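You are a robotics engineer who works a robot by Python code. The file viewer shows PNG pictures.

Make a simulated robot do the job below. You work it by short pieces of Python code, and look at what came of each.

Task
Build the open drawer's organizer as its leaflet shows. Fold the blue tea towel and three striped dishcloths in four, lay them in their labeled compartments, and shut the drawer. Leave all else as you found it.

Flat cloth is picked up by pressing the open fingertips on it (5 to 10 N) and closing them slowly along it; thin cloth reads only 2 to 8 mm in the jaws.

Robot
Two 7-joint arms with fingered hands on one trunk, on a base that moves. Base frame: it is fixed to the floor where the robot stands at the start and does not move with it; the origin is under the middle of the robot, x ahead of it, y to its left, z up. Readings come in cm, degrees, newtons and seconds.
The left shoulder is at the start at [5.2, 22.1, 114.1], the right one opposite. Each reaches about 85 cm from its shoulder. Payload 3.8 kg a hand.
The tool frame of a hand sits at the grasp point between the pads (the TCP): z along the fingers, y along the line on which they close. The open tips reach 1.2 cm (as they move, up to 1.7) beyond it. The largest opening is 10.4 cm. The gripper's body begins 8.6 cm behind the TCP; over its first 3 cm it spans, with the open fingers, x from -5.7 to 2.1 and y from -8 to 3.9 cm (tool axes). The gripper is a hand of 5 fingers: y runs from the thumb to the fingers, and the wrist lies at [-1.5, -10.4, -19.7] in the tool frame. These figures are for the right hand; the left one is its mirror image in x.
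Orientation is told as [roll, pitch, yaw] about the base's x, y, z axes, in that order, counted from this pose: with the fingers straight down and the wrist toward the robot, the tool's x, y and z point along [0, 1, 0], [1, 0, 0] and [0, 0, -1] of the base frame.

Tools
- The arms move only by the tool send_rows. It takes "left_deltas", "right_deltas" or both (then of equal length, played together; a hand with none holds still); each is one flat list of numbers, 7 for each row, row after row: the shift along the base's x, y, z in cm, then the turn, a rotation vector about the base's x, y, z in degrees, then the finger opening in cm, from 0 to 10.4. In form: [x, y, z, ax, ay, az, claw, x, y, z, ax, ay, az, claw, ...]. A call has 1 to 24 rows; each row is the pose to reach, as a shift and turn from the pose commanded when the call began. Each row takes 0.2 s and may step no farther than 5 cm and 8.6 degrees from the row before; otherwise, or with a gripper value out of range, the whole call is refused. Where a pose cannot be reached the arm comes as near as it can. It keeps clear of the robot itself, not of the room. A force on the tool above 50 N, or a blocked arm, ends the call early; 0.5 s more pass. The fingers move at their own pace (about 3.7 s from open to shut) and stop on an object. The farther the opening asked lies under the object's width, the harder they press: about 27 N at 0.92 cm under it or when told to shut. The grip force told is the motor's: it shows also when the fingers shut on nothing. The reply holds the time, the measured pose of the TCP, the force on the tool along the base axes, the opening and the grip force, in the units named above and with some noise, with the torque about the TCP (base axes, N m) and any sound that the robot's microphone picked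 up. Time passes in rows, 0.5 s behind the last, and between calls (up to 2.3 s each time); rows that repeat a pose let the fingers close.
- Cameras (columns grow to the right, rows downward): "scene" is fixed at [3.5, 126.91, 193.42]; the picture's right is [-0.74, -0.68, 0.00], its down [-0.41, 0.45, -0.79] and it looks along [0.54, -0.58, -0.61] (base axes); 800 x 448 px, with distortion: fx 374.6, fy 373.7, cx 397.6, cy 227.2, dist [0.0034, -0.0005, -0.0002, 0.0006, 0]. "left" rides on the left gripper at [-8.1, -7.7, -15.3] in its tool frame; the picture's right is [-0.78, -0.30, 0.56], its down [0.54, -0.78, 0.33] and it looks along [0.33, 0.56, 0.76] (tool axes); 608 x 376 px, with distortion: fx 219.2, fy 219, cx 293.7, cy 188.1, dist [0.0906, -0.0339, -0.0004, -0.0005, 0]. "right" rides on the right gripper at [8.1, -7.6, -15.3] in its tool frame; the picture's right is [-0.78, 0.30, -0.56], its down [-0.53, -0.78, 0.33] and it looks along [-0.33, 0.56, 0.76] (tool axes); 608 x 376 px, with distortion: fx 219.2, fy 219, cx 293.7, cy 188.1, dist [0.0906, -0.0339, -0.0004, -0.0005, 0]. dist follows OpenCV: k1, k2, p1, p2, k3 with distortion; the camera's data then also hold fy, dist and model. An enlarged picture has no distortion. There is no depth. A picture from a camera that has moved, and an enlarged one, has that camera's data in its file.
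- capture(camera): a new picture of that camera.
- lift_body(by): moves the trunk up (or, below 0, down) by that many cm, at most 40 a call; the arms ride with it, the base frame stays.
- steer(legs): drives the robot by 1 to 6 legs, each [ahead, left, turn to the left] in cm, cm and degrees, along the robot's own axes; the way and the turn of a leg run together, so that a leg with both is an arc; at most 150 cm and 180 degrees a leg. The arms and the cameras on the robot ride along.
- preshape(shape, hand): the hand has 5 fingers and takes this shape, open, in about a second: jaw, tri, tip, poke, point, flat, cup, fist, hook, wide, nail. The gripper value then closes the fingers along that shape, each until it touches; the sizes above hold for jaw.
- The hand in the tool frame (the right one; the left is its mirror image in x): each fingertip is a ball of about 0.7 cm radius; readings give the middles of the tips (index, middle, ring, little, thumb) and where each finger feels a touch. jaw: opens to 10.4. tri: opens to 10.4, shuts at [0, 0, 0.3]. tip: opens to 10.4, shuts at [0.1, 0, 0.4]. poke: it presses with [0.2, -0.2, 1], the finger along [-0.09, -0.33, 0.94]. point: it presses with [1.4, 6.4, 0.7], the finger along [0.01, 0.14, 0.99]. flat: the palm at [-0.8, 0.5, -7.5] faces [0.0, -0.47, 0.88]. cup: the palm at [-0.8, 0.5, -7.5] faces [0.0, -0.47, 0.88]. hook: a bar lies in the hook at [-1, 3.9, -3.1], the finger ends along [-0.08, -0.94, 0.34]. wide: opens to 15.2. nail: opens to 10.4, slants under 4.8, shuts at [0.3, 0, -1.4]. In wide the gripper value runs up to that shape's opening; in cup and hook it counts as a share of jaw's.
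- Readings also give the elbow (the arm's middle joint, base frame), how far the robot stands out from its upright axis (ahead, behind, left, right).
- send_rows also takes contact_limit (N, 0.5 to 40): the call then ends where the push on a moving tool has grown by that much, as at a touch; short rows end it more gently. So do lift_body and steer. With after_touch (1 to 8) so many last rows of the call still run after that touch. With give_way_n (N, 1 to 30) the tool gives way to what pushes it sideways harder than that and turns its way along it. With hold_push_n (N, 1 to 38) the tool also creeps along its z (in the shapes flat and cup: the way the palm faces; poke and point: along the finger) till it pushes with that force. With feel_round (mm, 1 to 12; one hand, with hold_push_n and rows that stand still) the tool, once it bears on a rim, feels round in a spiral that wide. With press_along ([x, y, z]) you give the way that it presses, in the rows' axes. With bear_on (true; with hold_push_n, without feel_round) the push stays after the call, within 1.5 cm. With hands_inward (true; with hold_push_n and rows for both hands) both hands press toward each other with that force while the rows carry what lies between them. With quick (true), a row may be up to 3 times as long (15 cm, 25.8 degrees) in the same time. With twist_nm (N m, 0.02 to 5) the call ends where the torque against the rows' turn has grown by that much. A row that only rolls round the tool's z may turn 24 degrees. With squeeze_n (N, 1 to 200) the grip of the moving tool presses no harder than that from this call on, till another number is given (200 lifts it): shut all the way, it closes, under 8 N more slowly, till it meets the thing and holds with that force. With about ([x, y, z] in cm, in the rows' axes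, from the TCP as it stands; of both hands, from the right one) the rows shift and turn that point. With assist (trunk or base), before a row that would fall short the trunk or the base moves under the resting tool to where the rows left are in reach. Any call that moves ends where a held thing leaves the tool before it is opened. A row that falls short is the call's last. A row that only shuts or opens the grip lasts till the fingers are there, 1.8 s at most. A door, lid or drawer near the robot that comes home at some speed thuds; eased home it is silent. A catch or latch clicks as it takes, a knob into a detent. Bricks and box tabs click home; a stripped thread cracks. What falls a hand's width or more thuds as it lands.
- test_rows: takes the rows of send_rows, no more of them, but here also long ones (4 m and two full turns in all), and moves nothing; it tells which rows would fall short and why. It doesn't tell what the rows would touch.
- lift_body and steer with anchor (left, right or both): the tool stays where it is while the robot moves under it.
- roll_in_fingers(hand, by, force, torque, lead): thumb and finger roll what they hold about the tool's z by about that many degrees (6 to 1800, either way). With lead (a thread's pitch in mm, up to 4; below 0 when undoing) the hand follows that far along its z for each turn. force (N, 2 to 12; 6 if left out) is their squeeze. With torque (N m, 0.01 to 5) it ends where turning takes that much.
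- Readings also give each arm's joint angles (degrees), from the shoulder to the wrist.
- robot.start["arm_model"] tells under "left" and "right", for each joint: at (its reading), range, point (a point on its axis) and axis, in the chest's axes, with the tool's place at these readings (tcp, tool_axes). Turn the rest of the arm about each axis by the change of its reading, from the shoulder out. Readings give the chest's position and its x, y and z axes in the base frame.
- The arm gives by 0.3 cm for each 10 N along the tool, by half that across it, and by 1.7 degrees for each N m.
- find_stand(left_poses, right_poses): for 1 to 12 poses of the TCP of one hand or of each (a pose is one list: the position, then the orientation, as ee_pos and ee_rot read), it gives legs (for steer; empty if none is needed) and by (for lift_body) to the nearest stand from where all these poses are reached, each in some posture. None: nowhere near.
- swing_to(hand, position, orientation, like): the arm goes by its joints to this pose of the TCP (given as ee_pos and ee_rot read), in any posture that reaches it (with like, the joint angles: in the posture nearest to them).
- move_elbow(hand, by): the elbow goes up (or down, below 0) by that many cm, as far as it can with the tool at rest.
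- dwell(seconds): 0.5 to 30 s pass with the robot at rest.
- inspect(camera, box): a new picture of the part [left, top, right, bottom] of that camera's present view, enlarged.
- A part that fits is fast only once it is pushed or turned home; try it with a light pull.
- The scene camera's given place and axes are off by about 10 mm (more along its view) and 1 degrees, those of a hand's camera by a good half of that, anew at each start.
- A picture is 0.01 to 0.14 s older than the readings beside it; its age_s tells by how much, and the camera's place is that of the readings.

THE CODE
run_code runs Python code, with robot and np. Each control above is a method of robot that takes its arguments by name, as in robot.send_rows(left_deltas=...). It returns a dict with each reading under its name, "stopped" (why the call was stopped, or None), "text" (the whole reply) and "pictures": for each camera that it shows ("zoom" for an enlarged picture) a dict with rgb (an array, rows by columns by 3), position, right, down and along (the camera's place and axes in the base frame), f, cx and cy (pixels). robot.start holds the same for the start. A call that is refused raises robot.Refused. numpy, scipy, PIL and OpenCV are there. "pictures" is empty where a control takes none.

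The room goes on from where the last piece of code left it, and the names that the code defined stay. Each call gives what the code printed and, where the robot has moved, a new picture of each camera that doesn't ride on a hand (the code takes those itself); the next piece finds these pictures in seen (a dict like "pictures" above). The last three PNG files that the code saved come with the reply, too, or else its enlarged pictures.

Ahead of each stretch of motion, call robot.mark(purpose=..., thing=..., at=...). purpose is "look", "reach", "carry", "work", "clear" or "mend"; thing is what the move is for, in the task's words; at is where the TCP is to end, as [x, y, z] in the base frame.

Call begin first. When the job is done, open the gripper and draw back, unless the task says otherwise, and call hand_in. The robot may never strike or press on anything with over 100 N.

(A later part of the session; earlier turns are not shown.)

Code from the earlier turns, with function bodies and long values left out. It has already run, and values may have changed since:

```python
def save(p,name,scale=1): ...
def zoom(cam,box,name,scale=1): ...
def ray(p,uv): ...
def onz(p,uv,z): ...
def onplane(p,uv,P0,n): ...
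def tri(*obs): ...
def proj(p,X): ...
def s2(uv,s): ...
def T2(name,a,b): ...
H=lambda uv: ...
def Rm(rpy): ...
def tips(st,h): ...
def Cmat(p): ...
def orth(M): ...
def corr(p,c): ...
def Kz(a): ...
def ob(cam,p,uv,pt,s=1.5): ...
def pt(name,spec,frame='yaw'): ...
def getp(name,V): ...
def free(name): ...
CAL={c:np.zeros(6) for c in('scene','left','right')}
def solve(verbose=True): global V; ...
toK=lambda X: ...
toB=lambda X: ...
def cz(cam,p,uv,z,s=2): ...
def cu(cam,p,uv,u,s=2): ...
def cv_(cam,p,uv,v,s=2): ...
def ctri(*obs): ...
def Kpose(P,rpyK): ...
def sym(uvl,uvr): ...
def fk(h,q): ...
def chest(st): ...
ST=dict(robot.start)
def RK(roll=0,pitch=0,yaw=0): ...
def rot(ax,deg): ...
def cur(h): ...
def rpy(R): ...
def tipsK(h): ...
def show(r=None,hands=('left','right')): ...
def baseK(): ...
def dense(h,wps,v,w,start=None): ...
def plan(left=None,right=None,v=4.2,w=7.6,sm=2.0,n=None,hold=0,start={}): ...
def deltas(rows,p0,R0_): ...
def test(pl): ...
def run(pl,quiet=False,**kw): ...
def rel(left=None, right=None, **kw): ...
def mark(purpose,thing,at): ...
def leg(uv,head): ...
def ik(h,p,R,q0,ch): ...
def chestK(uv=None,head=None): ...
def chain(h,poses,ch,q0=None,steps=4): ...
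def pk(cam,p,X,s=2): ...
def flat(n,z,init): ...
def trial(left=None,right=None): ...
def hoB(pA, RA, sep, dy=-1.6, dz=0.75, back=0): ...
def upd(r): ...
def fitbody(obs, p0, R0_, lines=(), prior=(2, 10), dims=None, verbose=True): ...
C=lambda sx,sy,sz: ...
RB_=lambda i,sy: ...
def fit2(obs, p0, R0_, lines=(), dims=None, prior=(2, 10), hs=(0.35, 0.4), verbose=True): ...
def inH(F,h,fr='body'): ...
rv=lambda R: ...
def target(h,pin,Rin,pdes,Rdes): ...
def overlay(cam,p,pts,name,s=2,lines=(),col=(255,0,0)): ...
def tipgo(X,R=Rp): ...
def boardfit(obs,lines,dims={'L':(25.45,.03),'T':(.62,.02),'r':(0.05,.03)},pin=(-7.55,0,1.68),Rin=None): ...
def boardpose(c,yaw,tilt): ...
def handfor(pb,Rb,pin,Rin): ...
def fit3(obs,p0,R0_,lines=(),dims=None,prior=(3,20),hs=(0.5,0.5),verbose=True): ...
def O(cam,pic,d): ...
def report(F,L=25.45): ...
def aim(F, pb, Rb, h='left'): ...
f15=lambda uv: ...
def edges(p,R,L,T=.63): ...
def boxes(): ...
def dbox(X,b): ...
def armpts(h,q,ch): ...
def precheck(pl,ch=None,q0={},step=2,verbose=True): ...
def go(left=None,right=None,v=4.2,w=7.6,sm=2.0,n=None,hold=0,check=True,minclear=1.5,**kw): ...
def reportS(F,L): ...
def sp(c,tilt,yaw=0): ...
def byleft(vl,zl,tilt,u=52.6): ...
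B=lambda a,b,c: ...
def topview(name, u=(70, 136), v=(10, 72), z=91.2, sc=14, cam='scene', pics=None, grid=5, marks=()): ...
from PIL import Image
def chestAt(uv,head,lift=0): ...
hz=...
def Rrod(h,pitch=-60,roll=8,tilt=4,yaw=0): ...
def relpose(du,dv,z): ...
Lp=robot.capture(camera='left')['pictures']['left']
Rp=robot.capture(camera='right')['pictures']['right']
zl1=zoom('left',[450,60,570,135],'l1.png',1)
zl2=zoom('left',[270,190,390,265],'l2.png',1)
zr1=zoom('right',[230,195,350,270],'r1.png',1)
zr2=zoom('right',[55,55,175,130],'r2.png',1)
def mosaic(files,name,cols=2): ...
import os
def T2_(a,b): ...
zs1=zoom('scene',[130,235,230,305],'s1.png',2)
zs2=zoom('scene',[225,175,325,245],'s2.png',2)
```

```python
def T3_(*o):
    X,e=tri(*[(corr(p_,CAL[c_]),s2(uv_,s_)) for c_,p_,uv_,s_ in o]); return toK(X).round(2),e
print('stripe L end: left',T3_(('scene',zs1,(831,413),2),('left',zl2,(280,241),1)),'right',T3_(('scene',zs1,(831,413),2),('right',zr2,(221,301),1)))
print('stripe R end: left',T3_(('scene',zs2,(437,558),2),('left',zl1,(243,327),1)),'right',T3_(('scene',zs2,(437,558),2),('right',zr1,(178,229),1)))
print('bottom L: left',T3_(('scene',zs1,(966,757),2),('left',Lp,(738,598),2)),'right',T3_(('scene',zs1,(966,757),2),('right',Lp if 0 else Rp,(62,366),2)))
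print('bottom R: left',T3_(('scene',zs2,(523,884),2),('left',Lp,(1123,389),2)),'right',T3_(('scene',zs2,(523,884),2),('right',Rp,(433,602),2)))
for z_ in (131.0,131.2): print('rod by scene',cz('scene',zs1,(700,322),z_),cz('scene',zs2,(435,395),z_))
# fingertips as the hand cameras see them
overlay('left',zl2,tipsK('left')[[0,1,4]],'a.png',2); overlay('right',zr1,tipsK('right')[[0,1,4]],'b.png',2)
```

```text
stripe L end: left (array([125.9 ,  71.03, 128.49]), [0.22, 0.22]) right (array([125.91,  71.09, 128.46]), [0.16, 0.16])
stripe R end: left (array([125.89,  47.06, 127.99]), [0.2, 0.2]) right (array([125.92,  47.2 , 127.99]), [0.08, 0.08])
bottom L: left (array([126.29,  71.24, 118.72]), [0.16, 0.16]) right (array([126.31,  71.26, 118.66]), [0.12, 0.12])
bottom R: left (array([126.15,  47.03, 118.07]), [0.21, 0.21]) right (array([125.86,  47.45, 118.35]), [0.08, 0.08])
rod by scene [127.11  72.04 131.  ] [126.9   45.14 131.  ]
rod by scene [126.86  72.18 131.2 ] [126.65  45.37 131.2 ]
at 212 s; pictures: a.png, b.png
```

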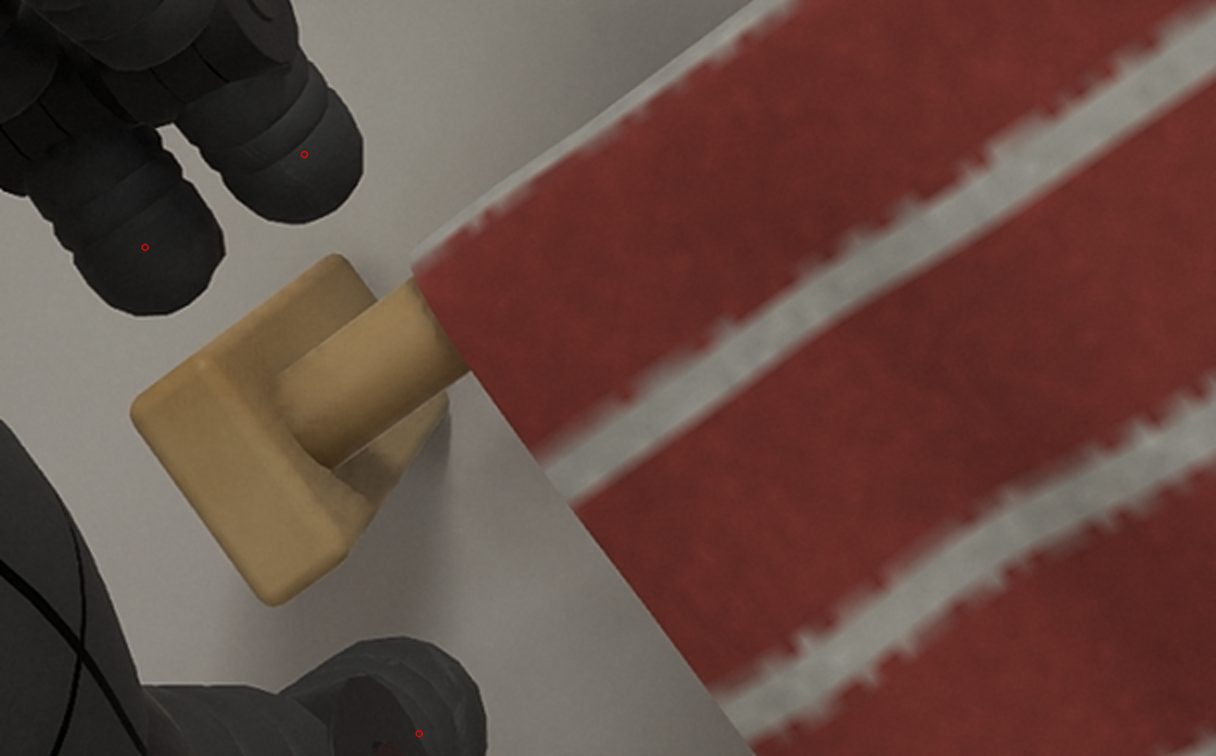

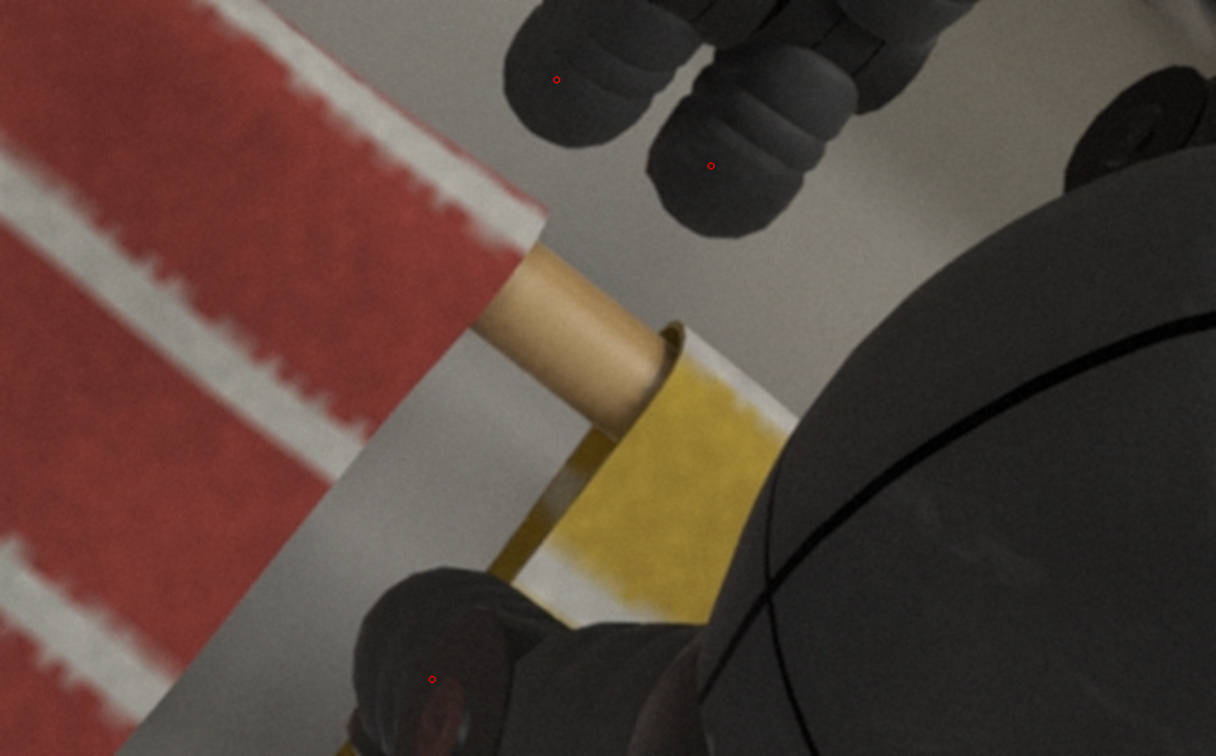

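```python
def rodpose(h,v,axis,pitch,back=0.45):
    R_=Rrod(h,pitch); Rb_=RK(0,pitch,0)
    return np.array([axis[0],v,axis[1]])-back*Rb_[:,2]+0.05*Rb_[:,1],R_,Rb_[:,2]
pL,RL_,aL=rodpose('left',68.9,(126.9,131.27),-54); pR,RR_,aR=rodpose('right',49.35,(126.8,131.0),-58)
print(pL,pR)
mark('reach','red striped dishcloth on the rail',pL)
r=go(left=[(pL-4.5*aL,RL_,3.8),(pL,RL_,3.8,1.3)],right=[(pR-4.5*aR,RR_,3.8),(pR,RR_,3.8,1.3)],v=3,minclear=0.5)
def rodviews(box=[150,170,290,290]):
    hz('left','l.png'); hz('right','r.png'); mosaic(['l.png','r.png'],'m.png'); os.remove('l.png'); os.remove('r.png')
    return zoom('scene',box,'a.png',2)
_=rodviews()
```

```text
[126.57  68.9  131.57] [126.44  49.35 131.28]
 pre left clear (6.9, 'palm', 'shelf', 4) joint margin (34, 2, 8) err 0.0 end elbow [ 77.  84. 120.] [107.  11. -57.  41.  33. -33.  26.]
 pre right clear (1.4, 'palm', 'shelf', 4) joint margin (2, 5, 0) err 0.0 end elbow [ 78.  31. 120.] [ 108.   16.  -68.   48. -154.   31. -137.]
9 rows: every row is in reach
t 214.7 stopped: None
left joints allow a turn about the tool's z of: [10.0, -40.0] | right joints allow a turn about the tool's z of: [50.0, -10.0] | stops so far: 1
left [126.62  68.94 131.56] rpy [  7.  -53.3 -13.5] F [-0.  -0.1 -0.3] T [-0.02 -0.    0.09] open 3.87 grip 0.1 elb [ 77.  84. 120.] q [106, 10, -56, 41, 32, -33, 26]
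right [126.5   49.39 131.21] rpy [ -9.  -56.9  15. ] F [ 0.3  0.1 -0.3] T [ 0.01 -0.03  0.  ] open 3.75 grip 0.0 elb [ 78.  31. 120.] q [108, 16, -69, 48, -154, 31, -137]
at 215 s; pictures: scene, m.png, a.png
```

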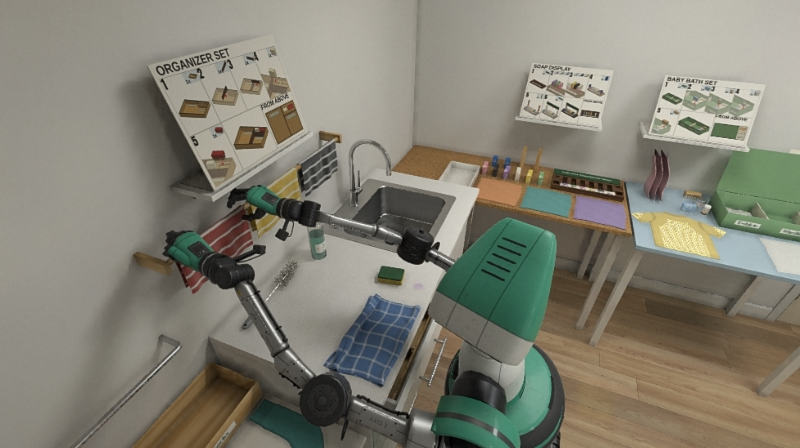

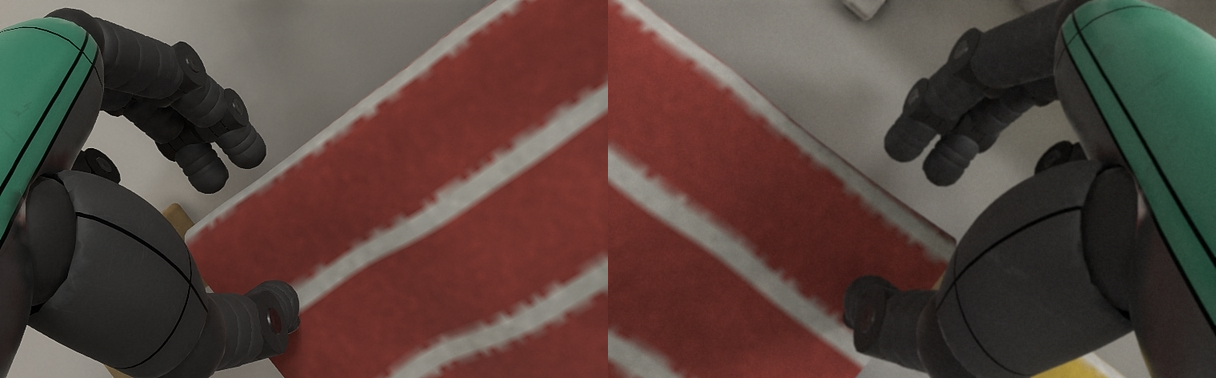

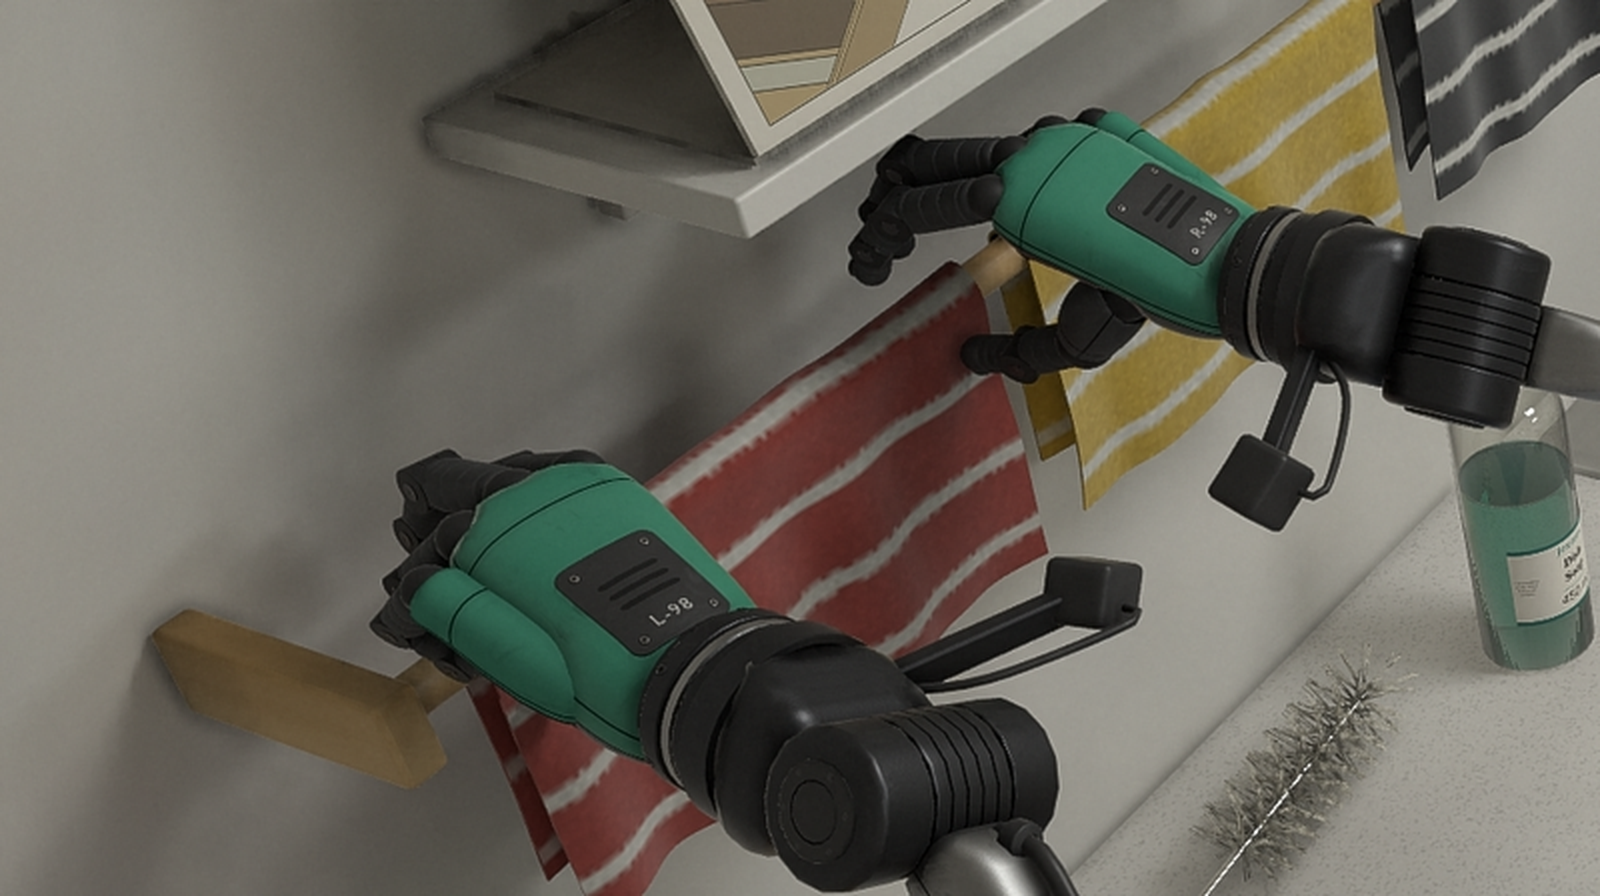

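```python
mark('work','red striped dishcloth (pinch its middle line and draw it off the rail)',pL-8*aL)
r=rel(left=[[0,0,0,o] for o in (3.2,2.6,2.0,1.4,0,0,0)],right=[[0,0,0,o] for o in (3.2,2.6,2.0,1.4,0,0,0)],squeeze_n=8)
print(ST['left_fingertips'],ST['right_fingertips']); print(tipsK('left')[[0,1,4]].round(2),tipsK('right')[[0,1,4]].round(2))
_=rodviews()
```

```text
t 220.2 stopped: None
left_touch: [-, -, -, -, [0.05, -0.82, 0.41]] | left joints allow a turn about the tool's z of: [10.0, -40.0] | right joints allow a turn about the tool's z of: [50.0, -10.0] | stops so far: 1
left [126.44  68.98 131.7 ] rpy [  6.9 -53.5 -13.5] F [-3.3 -1.   0. ] T [-0.07 -0.01  0.14] open 1.92 grip 8.2 elb [ 77.  84. 120.] q [106, 10, -56, 40, 32, -33, 26]
right [125.99  49.45 131.83] rpy [ -9.  -57.2  15.2] F [-4.1  0.1  3.8] T [-0.01 -0.04 -0.01] open 0.0 grip 7.1 elb [ 78.  31. 120.] q [108, 16, -69, 48, -153, 31, -137]
[[-0.91, 1.68, 0.4], [0.87, 1.51, 0.3], [2.5, -0.4, -6.59], [3.61, -0.55, -6.97], [-0.11, -1.36, 0.2]] [[0.78, 0.09, 0.41], [-0.78, 0.35, 0.51], [-2.53, -0.49, -6.47], [-3.71, -0.58, -7.05], [0.01, -1.26, 0.36]]
[[127.61  67.82 132.75]
 [127.68  69.6  132.8 ]
 [125.8   69.04 130.48]] [[126.28  50.26 131.62]
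 [126.71  48.76 131.92]
 [125.64  49.3  130.58]]
at 221 s; pictures: scene, m.png, a.png
```

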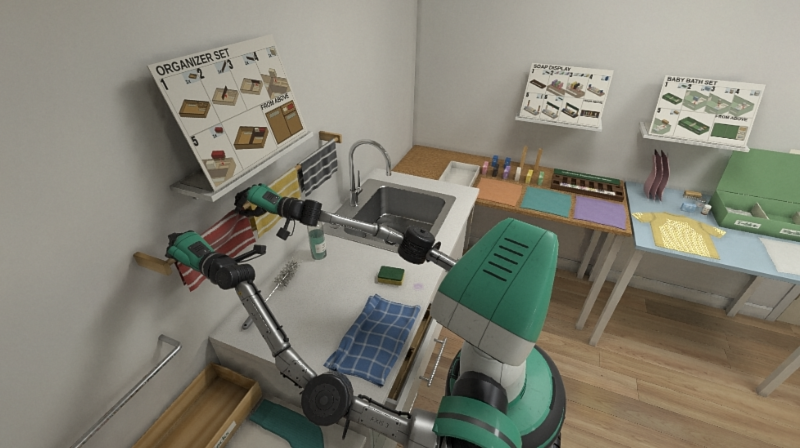

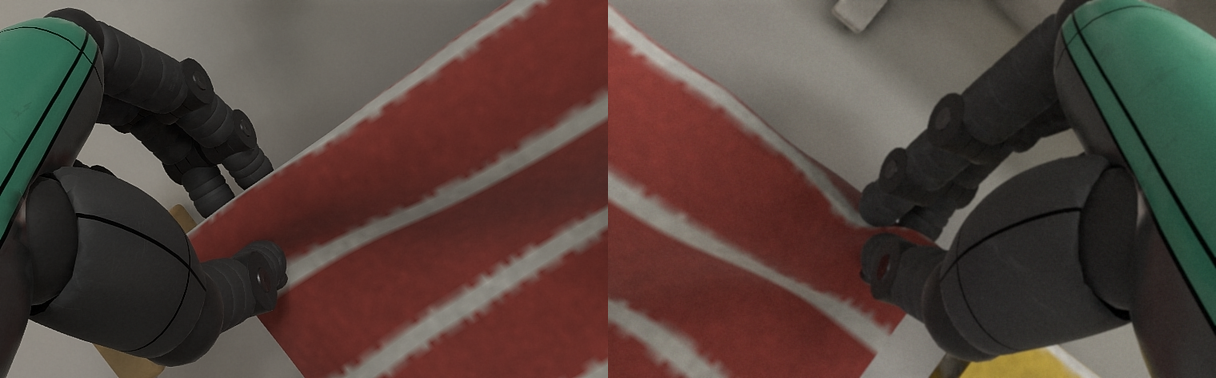

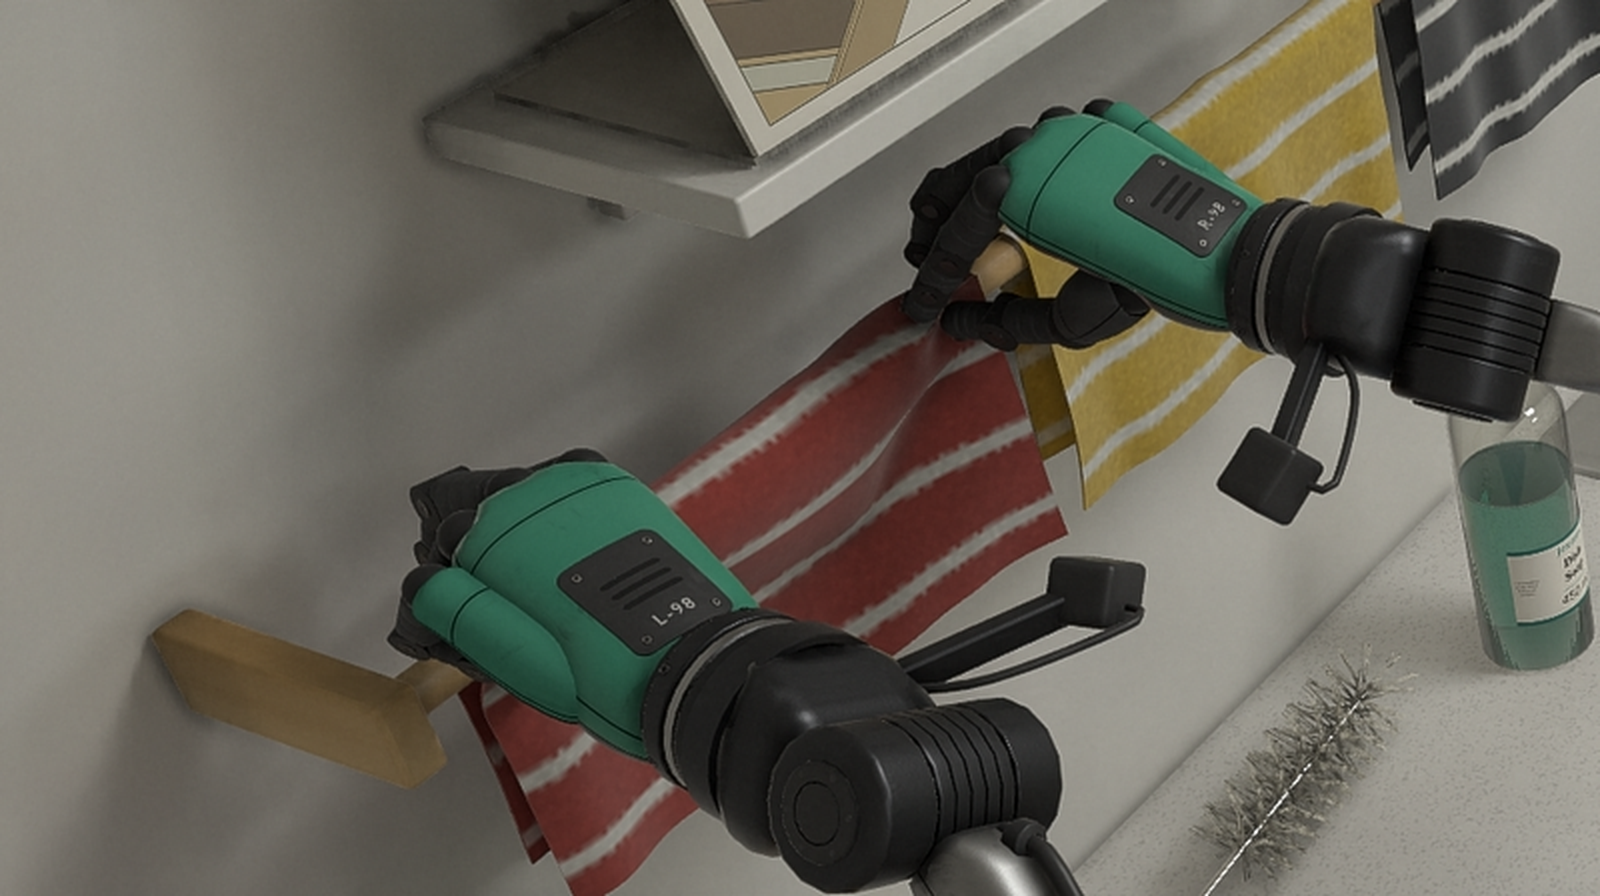

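```python
r=rel(left=[list(-aL*0.17*(i+1))+[0] for i in range(10)],right=[list(-aR*0.09*(i+1))+[0] for i in range(10)],squeeze_n=10)
print(ST['left_fingertips'],ST['right_fingertips']); print(tipsK('left')[[0,1,4]].round(2),tipsK('right')[[0,1,4]].round(2))
_=rodviews()
```

```text
t 223.7 stopped: None
left joints allow a turn about the tool's z of: [10.0, -50.0] | right joints allow a turn about the tool's z of: [50.0, -10.0] | stops so far: 1
left [125.22  68.9  132.56] rpy [  7.  -53.3 -13.6] F [-0.2 -0.1 -0.6] T [-0.02 -0.05  0.08] open 0.87 grip 10.1 elb [ 77.  85. 120.] q [107, 13, -58, 47, 32, -36, 29]
right [125.7   49.48 131.84] rpy [ -9.  -57.   15.1] F [-0.4  0.6  1.1] T [ 0.   -0.05 -0.02] open 0.0 grip 10.0 elb [ 77.  31. 120.] q [108, 17, -68, 51, -154, 33, -136]
[[-0.87, 0.86, 0.31], [0.82, 0.95, 0.25], [2.5, -0.41, -6.47], [3.73, -0.58, -7.06], [-0.07, -0.44, 0.12]] [[0.9, -0.05, 0.33], [-0.89, 0.02, 0.33], [-2.46, -0.34, -6.59], [-3.71, -0.58, -7.05], [0.01, -1.29, 0.26]]
[[125.85  67.9  133.  ]
 [126.09  69.56 133.23]
 [125.05  68.89 132.13]] [[125.84  50.38 131.54]
 [126.11  48.62 131.76]
 [125.24  49.32 130.62]]
at 225 s; pictures: scene, m.png, a.png
```

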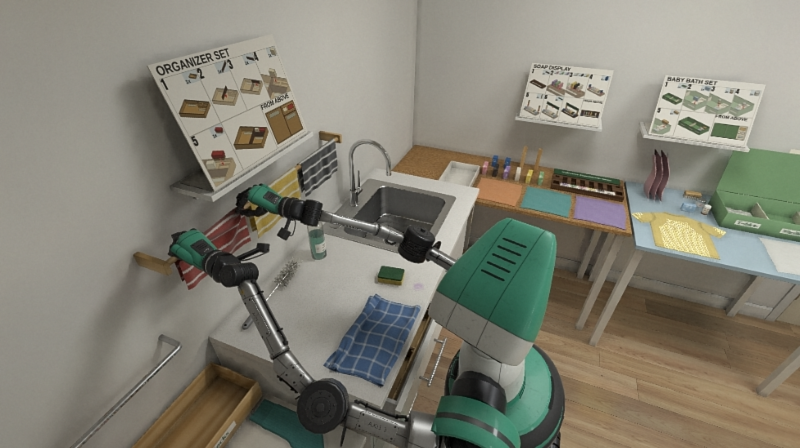

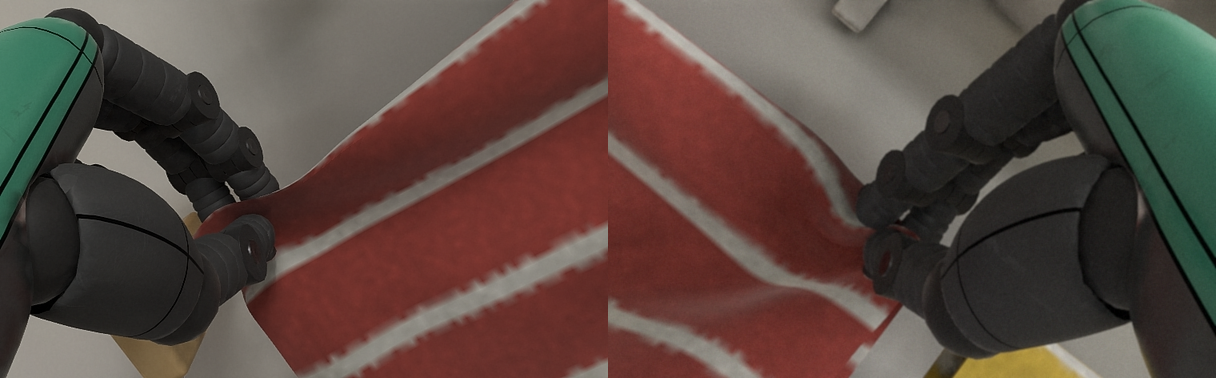

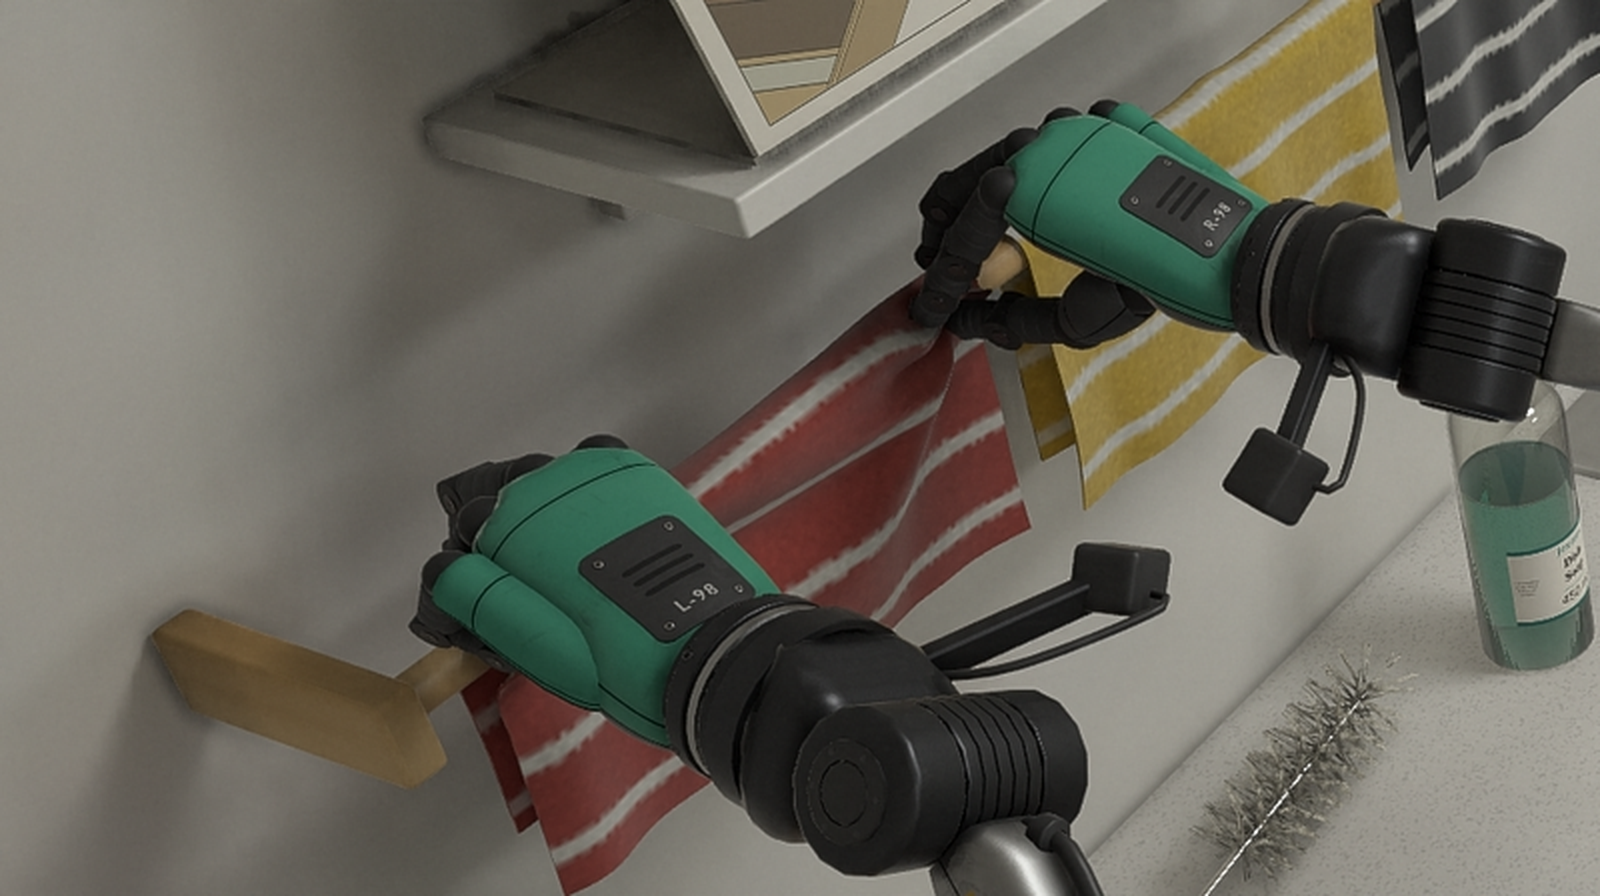

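```python
zl=zoom('left',[275,190,375,270],'l.png',2); zr=zoom('right',[235,190,335,270],'r.png',2)
zs=zoom('scene',[165,235,245,300],'a.png',2)
```

```text
at 225 s; pictures: l.png, r.png, a.png
```

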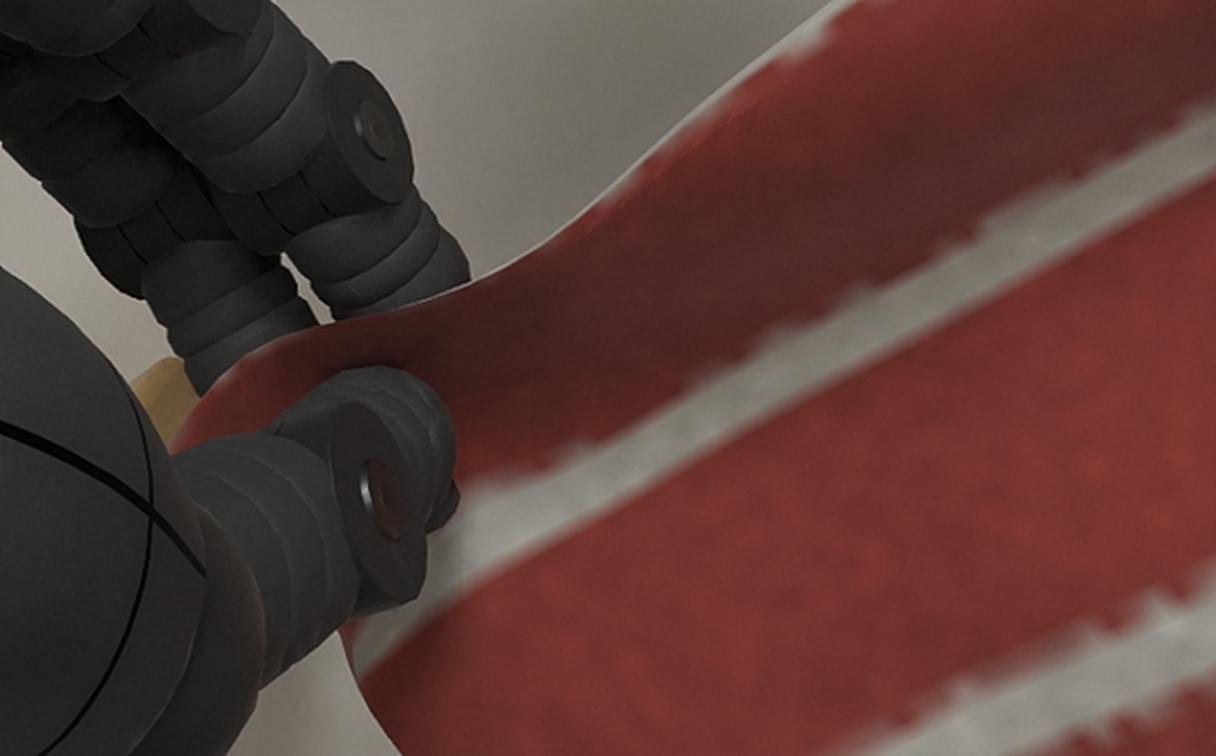

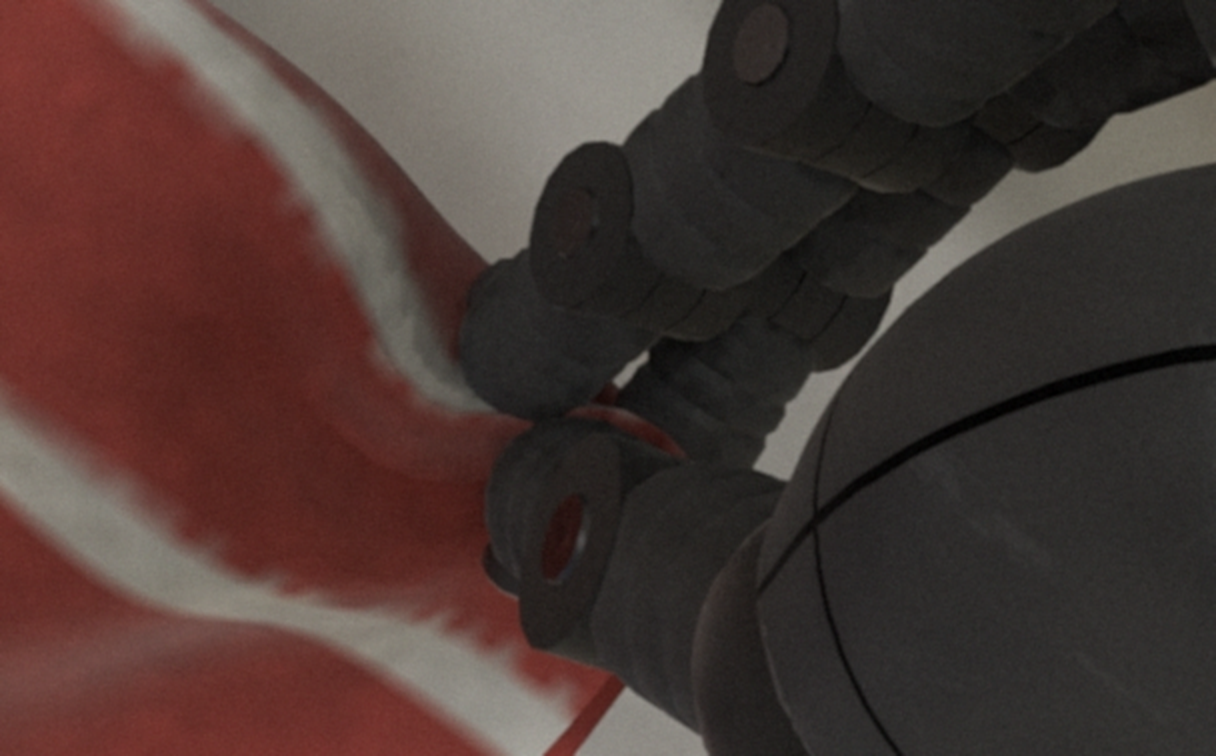

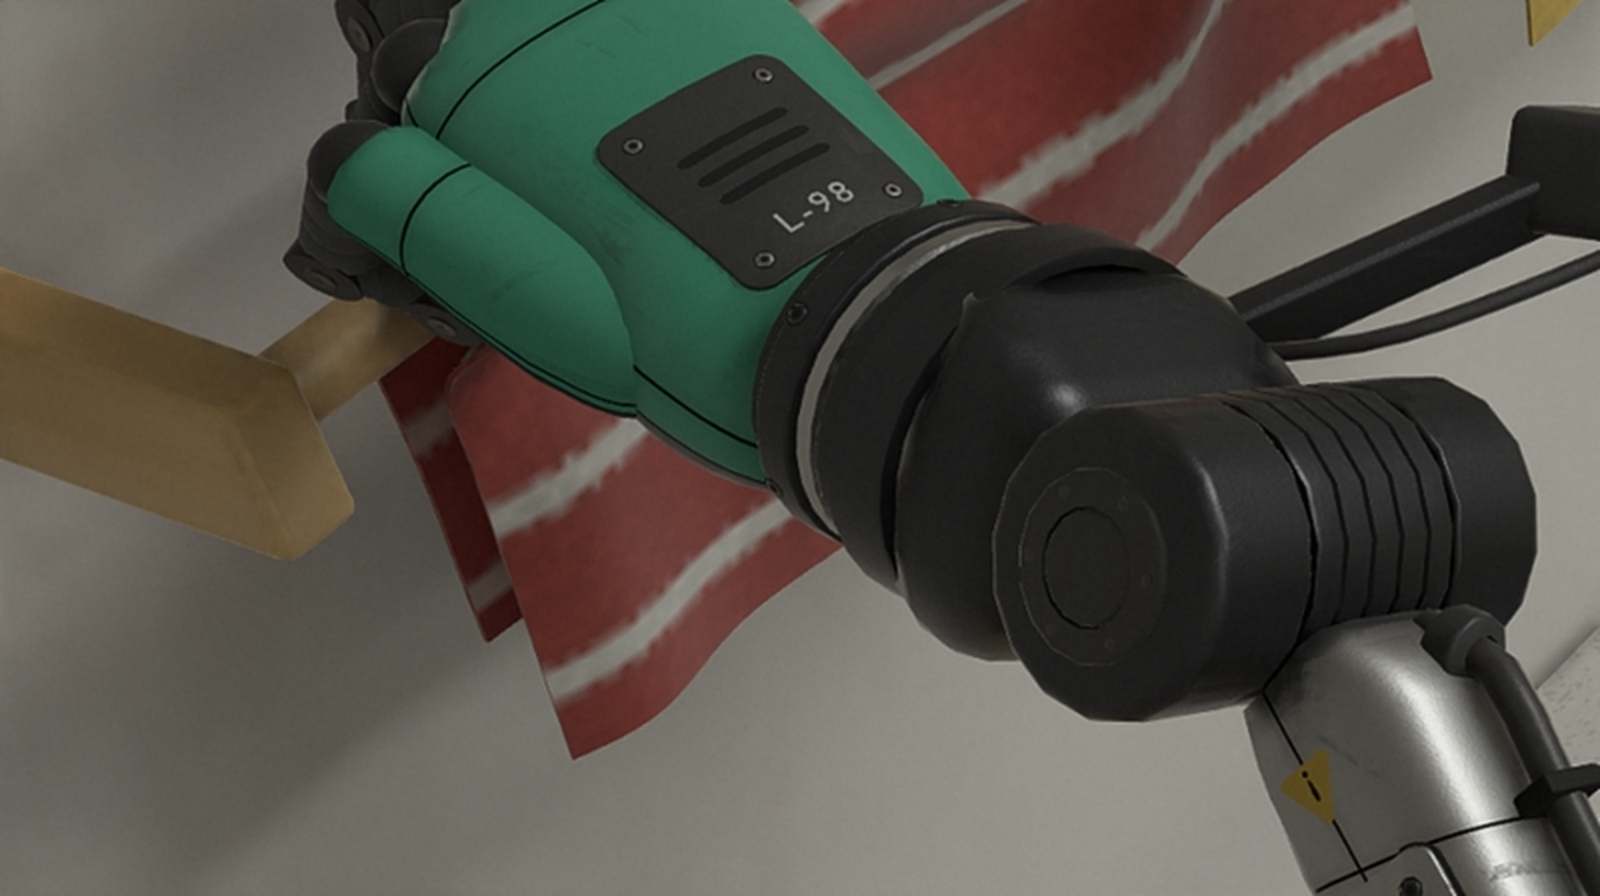

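```python
mark('carry','red striped dishcloth (off the rail, folded in half)',(111,66.5,127))
pL1,_=cur('left'); pR1,_=cur('right')
wl=[((122.5,68.9,133.4),Rrod('left',-55),0,0.9),((116,68.5,134),Rrod('left',-54),0,1.8),((110.5,67.5,132),Rrod('left',-50),0,2)]
wr=[((122.7,49.4,132.8),Rrod('right',-58),0,0.9),((116,48.9,133.4),Rrod('right',-55),0,1.8),((110.5,47.85,131.4),Rrod('right',-50),0,2)]
r=go(left=wl,right=wr,minclear=0.3,squeeze_n=12)
print(ST['left_fingertips'],ST['right_fingertips'])
Lp=robot.capture(camera='left')['pictures']['left']; Rp=robot.capture(camera='right')['pictures']['right']
save(Lp,'l.png',2); save(Rp,'r.png',2)
za=zoom('scene',[200,190,350,320],'a.png',2)
```

```text
pre left clear (6.9, 'palm', 'shelf', 0) joint margin (37, 2, 0) err 0.0 end elbow [ 75.  94. 117.] [101.  31. -55.  93.  30. -65.  43.]
 pre right clear (1.4, 'palm', 'shelf', 0) joint margin (9, 5, 2) err 0.0 end elbow [ 73.  20. 120.] [ 107.   39.  -65.   96. -145.   61. -131.]
13 rows: every row is in reach
t 228.5 stopped: None
left joints allow a turn about the tool's z of: [110.0, -120.0] | right joints allow a turn about the tool's z of: [130.0, -30.0] | stops so far: 1
left [110.6   67.57 131.92] rpy [  5.2 -49.4 -12.1] F [ 0.4 -0.3 -0.6] T [-0.02 -0.01  0.09] open 0.75 grip 12.0 elb [ 75.  94. 117.] q [100, 31, -54, 93, 30, -65, 43]
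right [110.54  47.83 131.3 ] rpy [ -5.  -49.3  12. ] F [ 0.1  0.3 -0.5] T [ 0.01 -0.06 -0.02] open 0.0 grip 11.8 elb [ 73.  20. 120.] q [108, 40, -65, 96, -145, 61, -130]
[[-0.96, 0.95, 0.31], [0.95, 0.95, 0.17], [2.5, -0.41, -6.47], [3.73, -0.58, -7.06], [-0.2, -0.44, 0.14]] [[0.99, -0.12, 0.3], [-0.73, 0.17, 0.53], [-2.46, -0.34, -6.59], [-3.71, -0.58, -7.05], [0.04, -1.18, 0.26]]
at 230 s; pictures: scene, l.png, r.png, a.png
```

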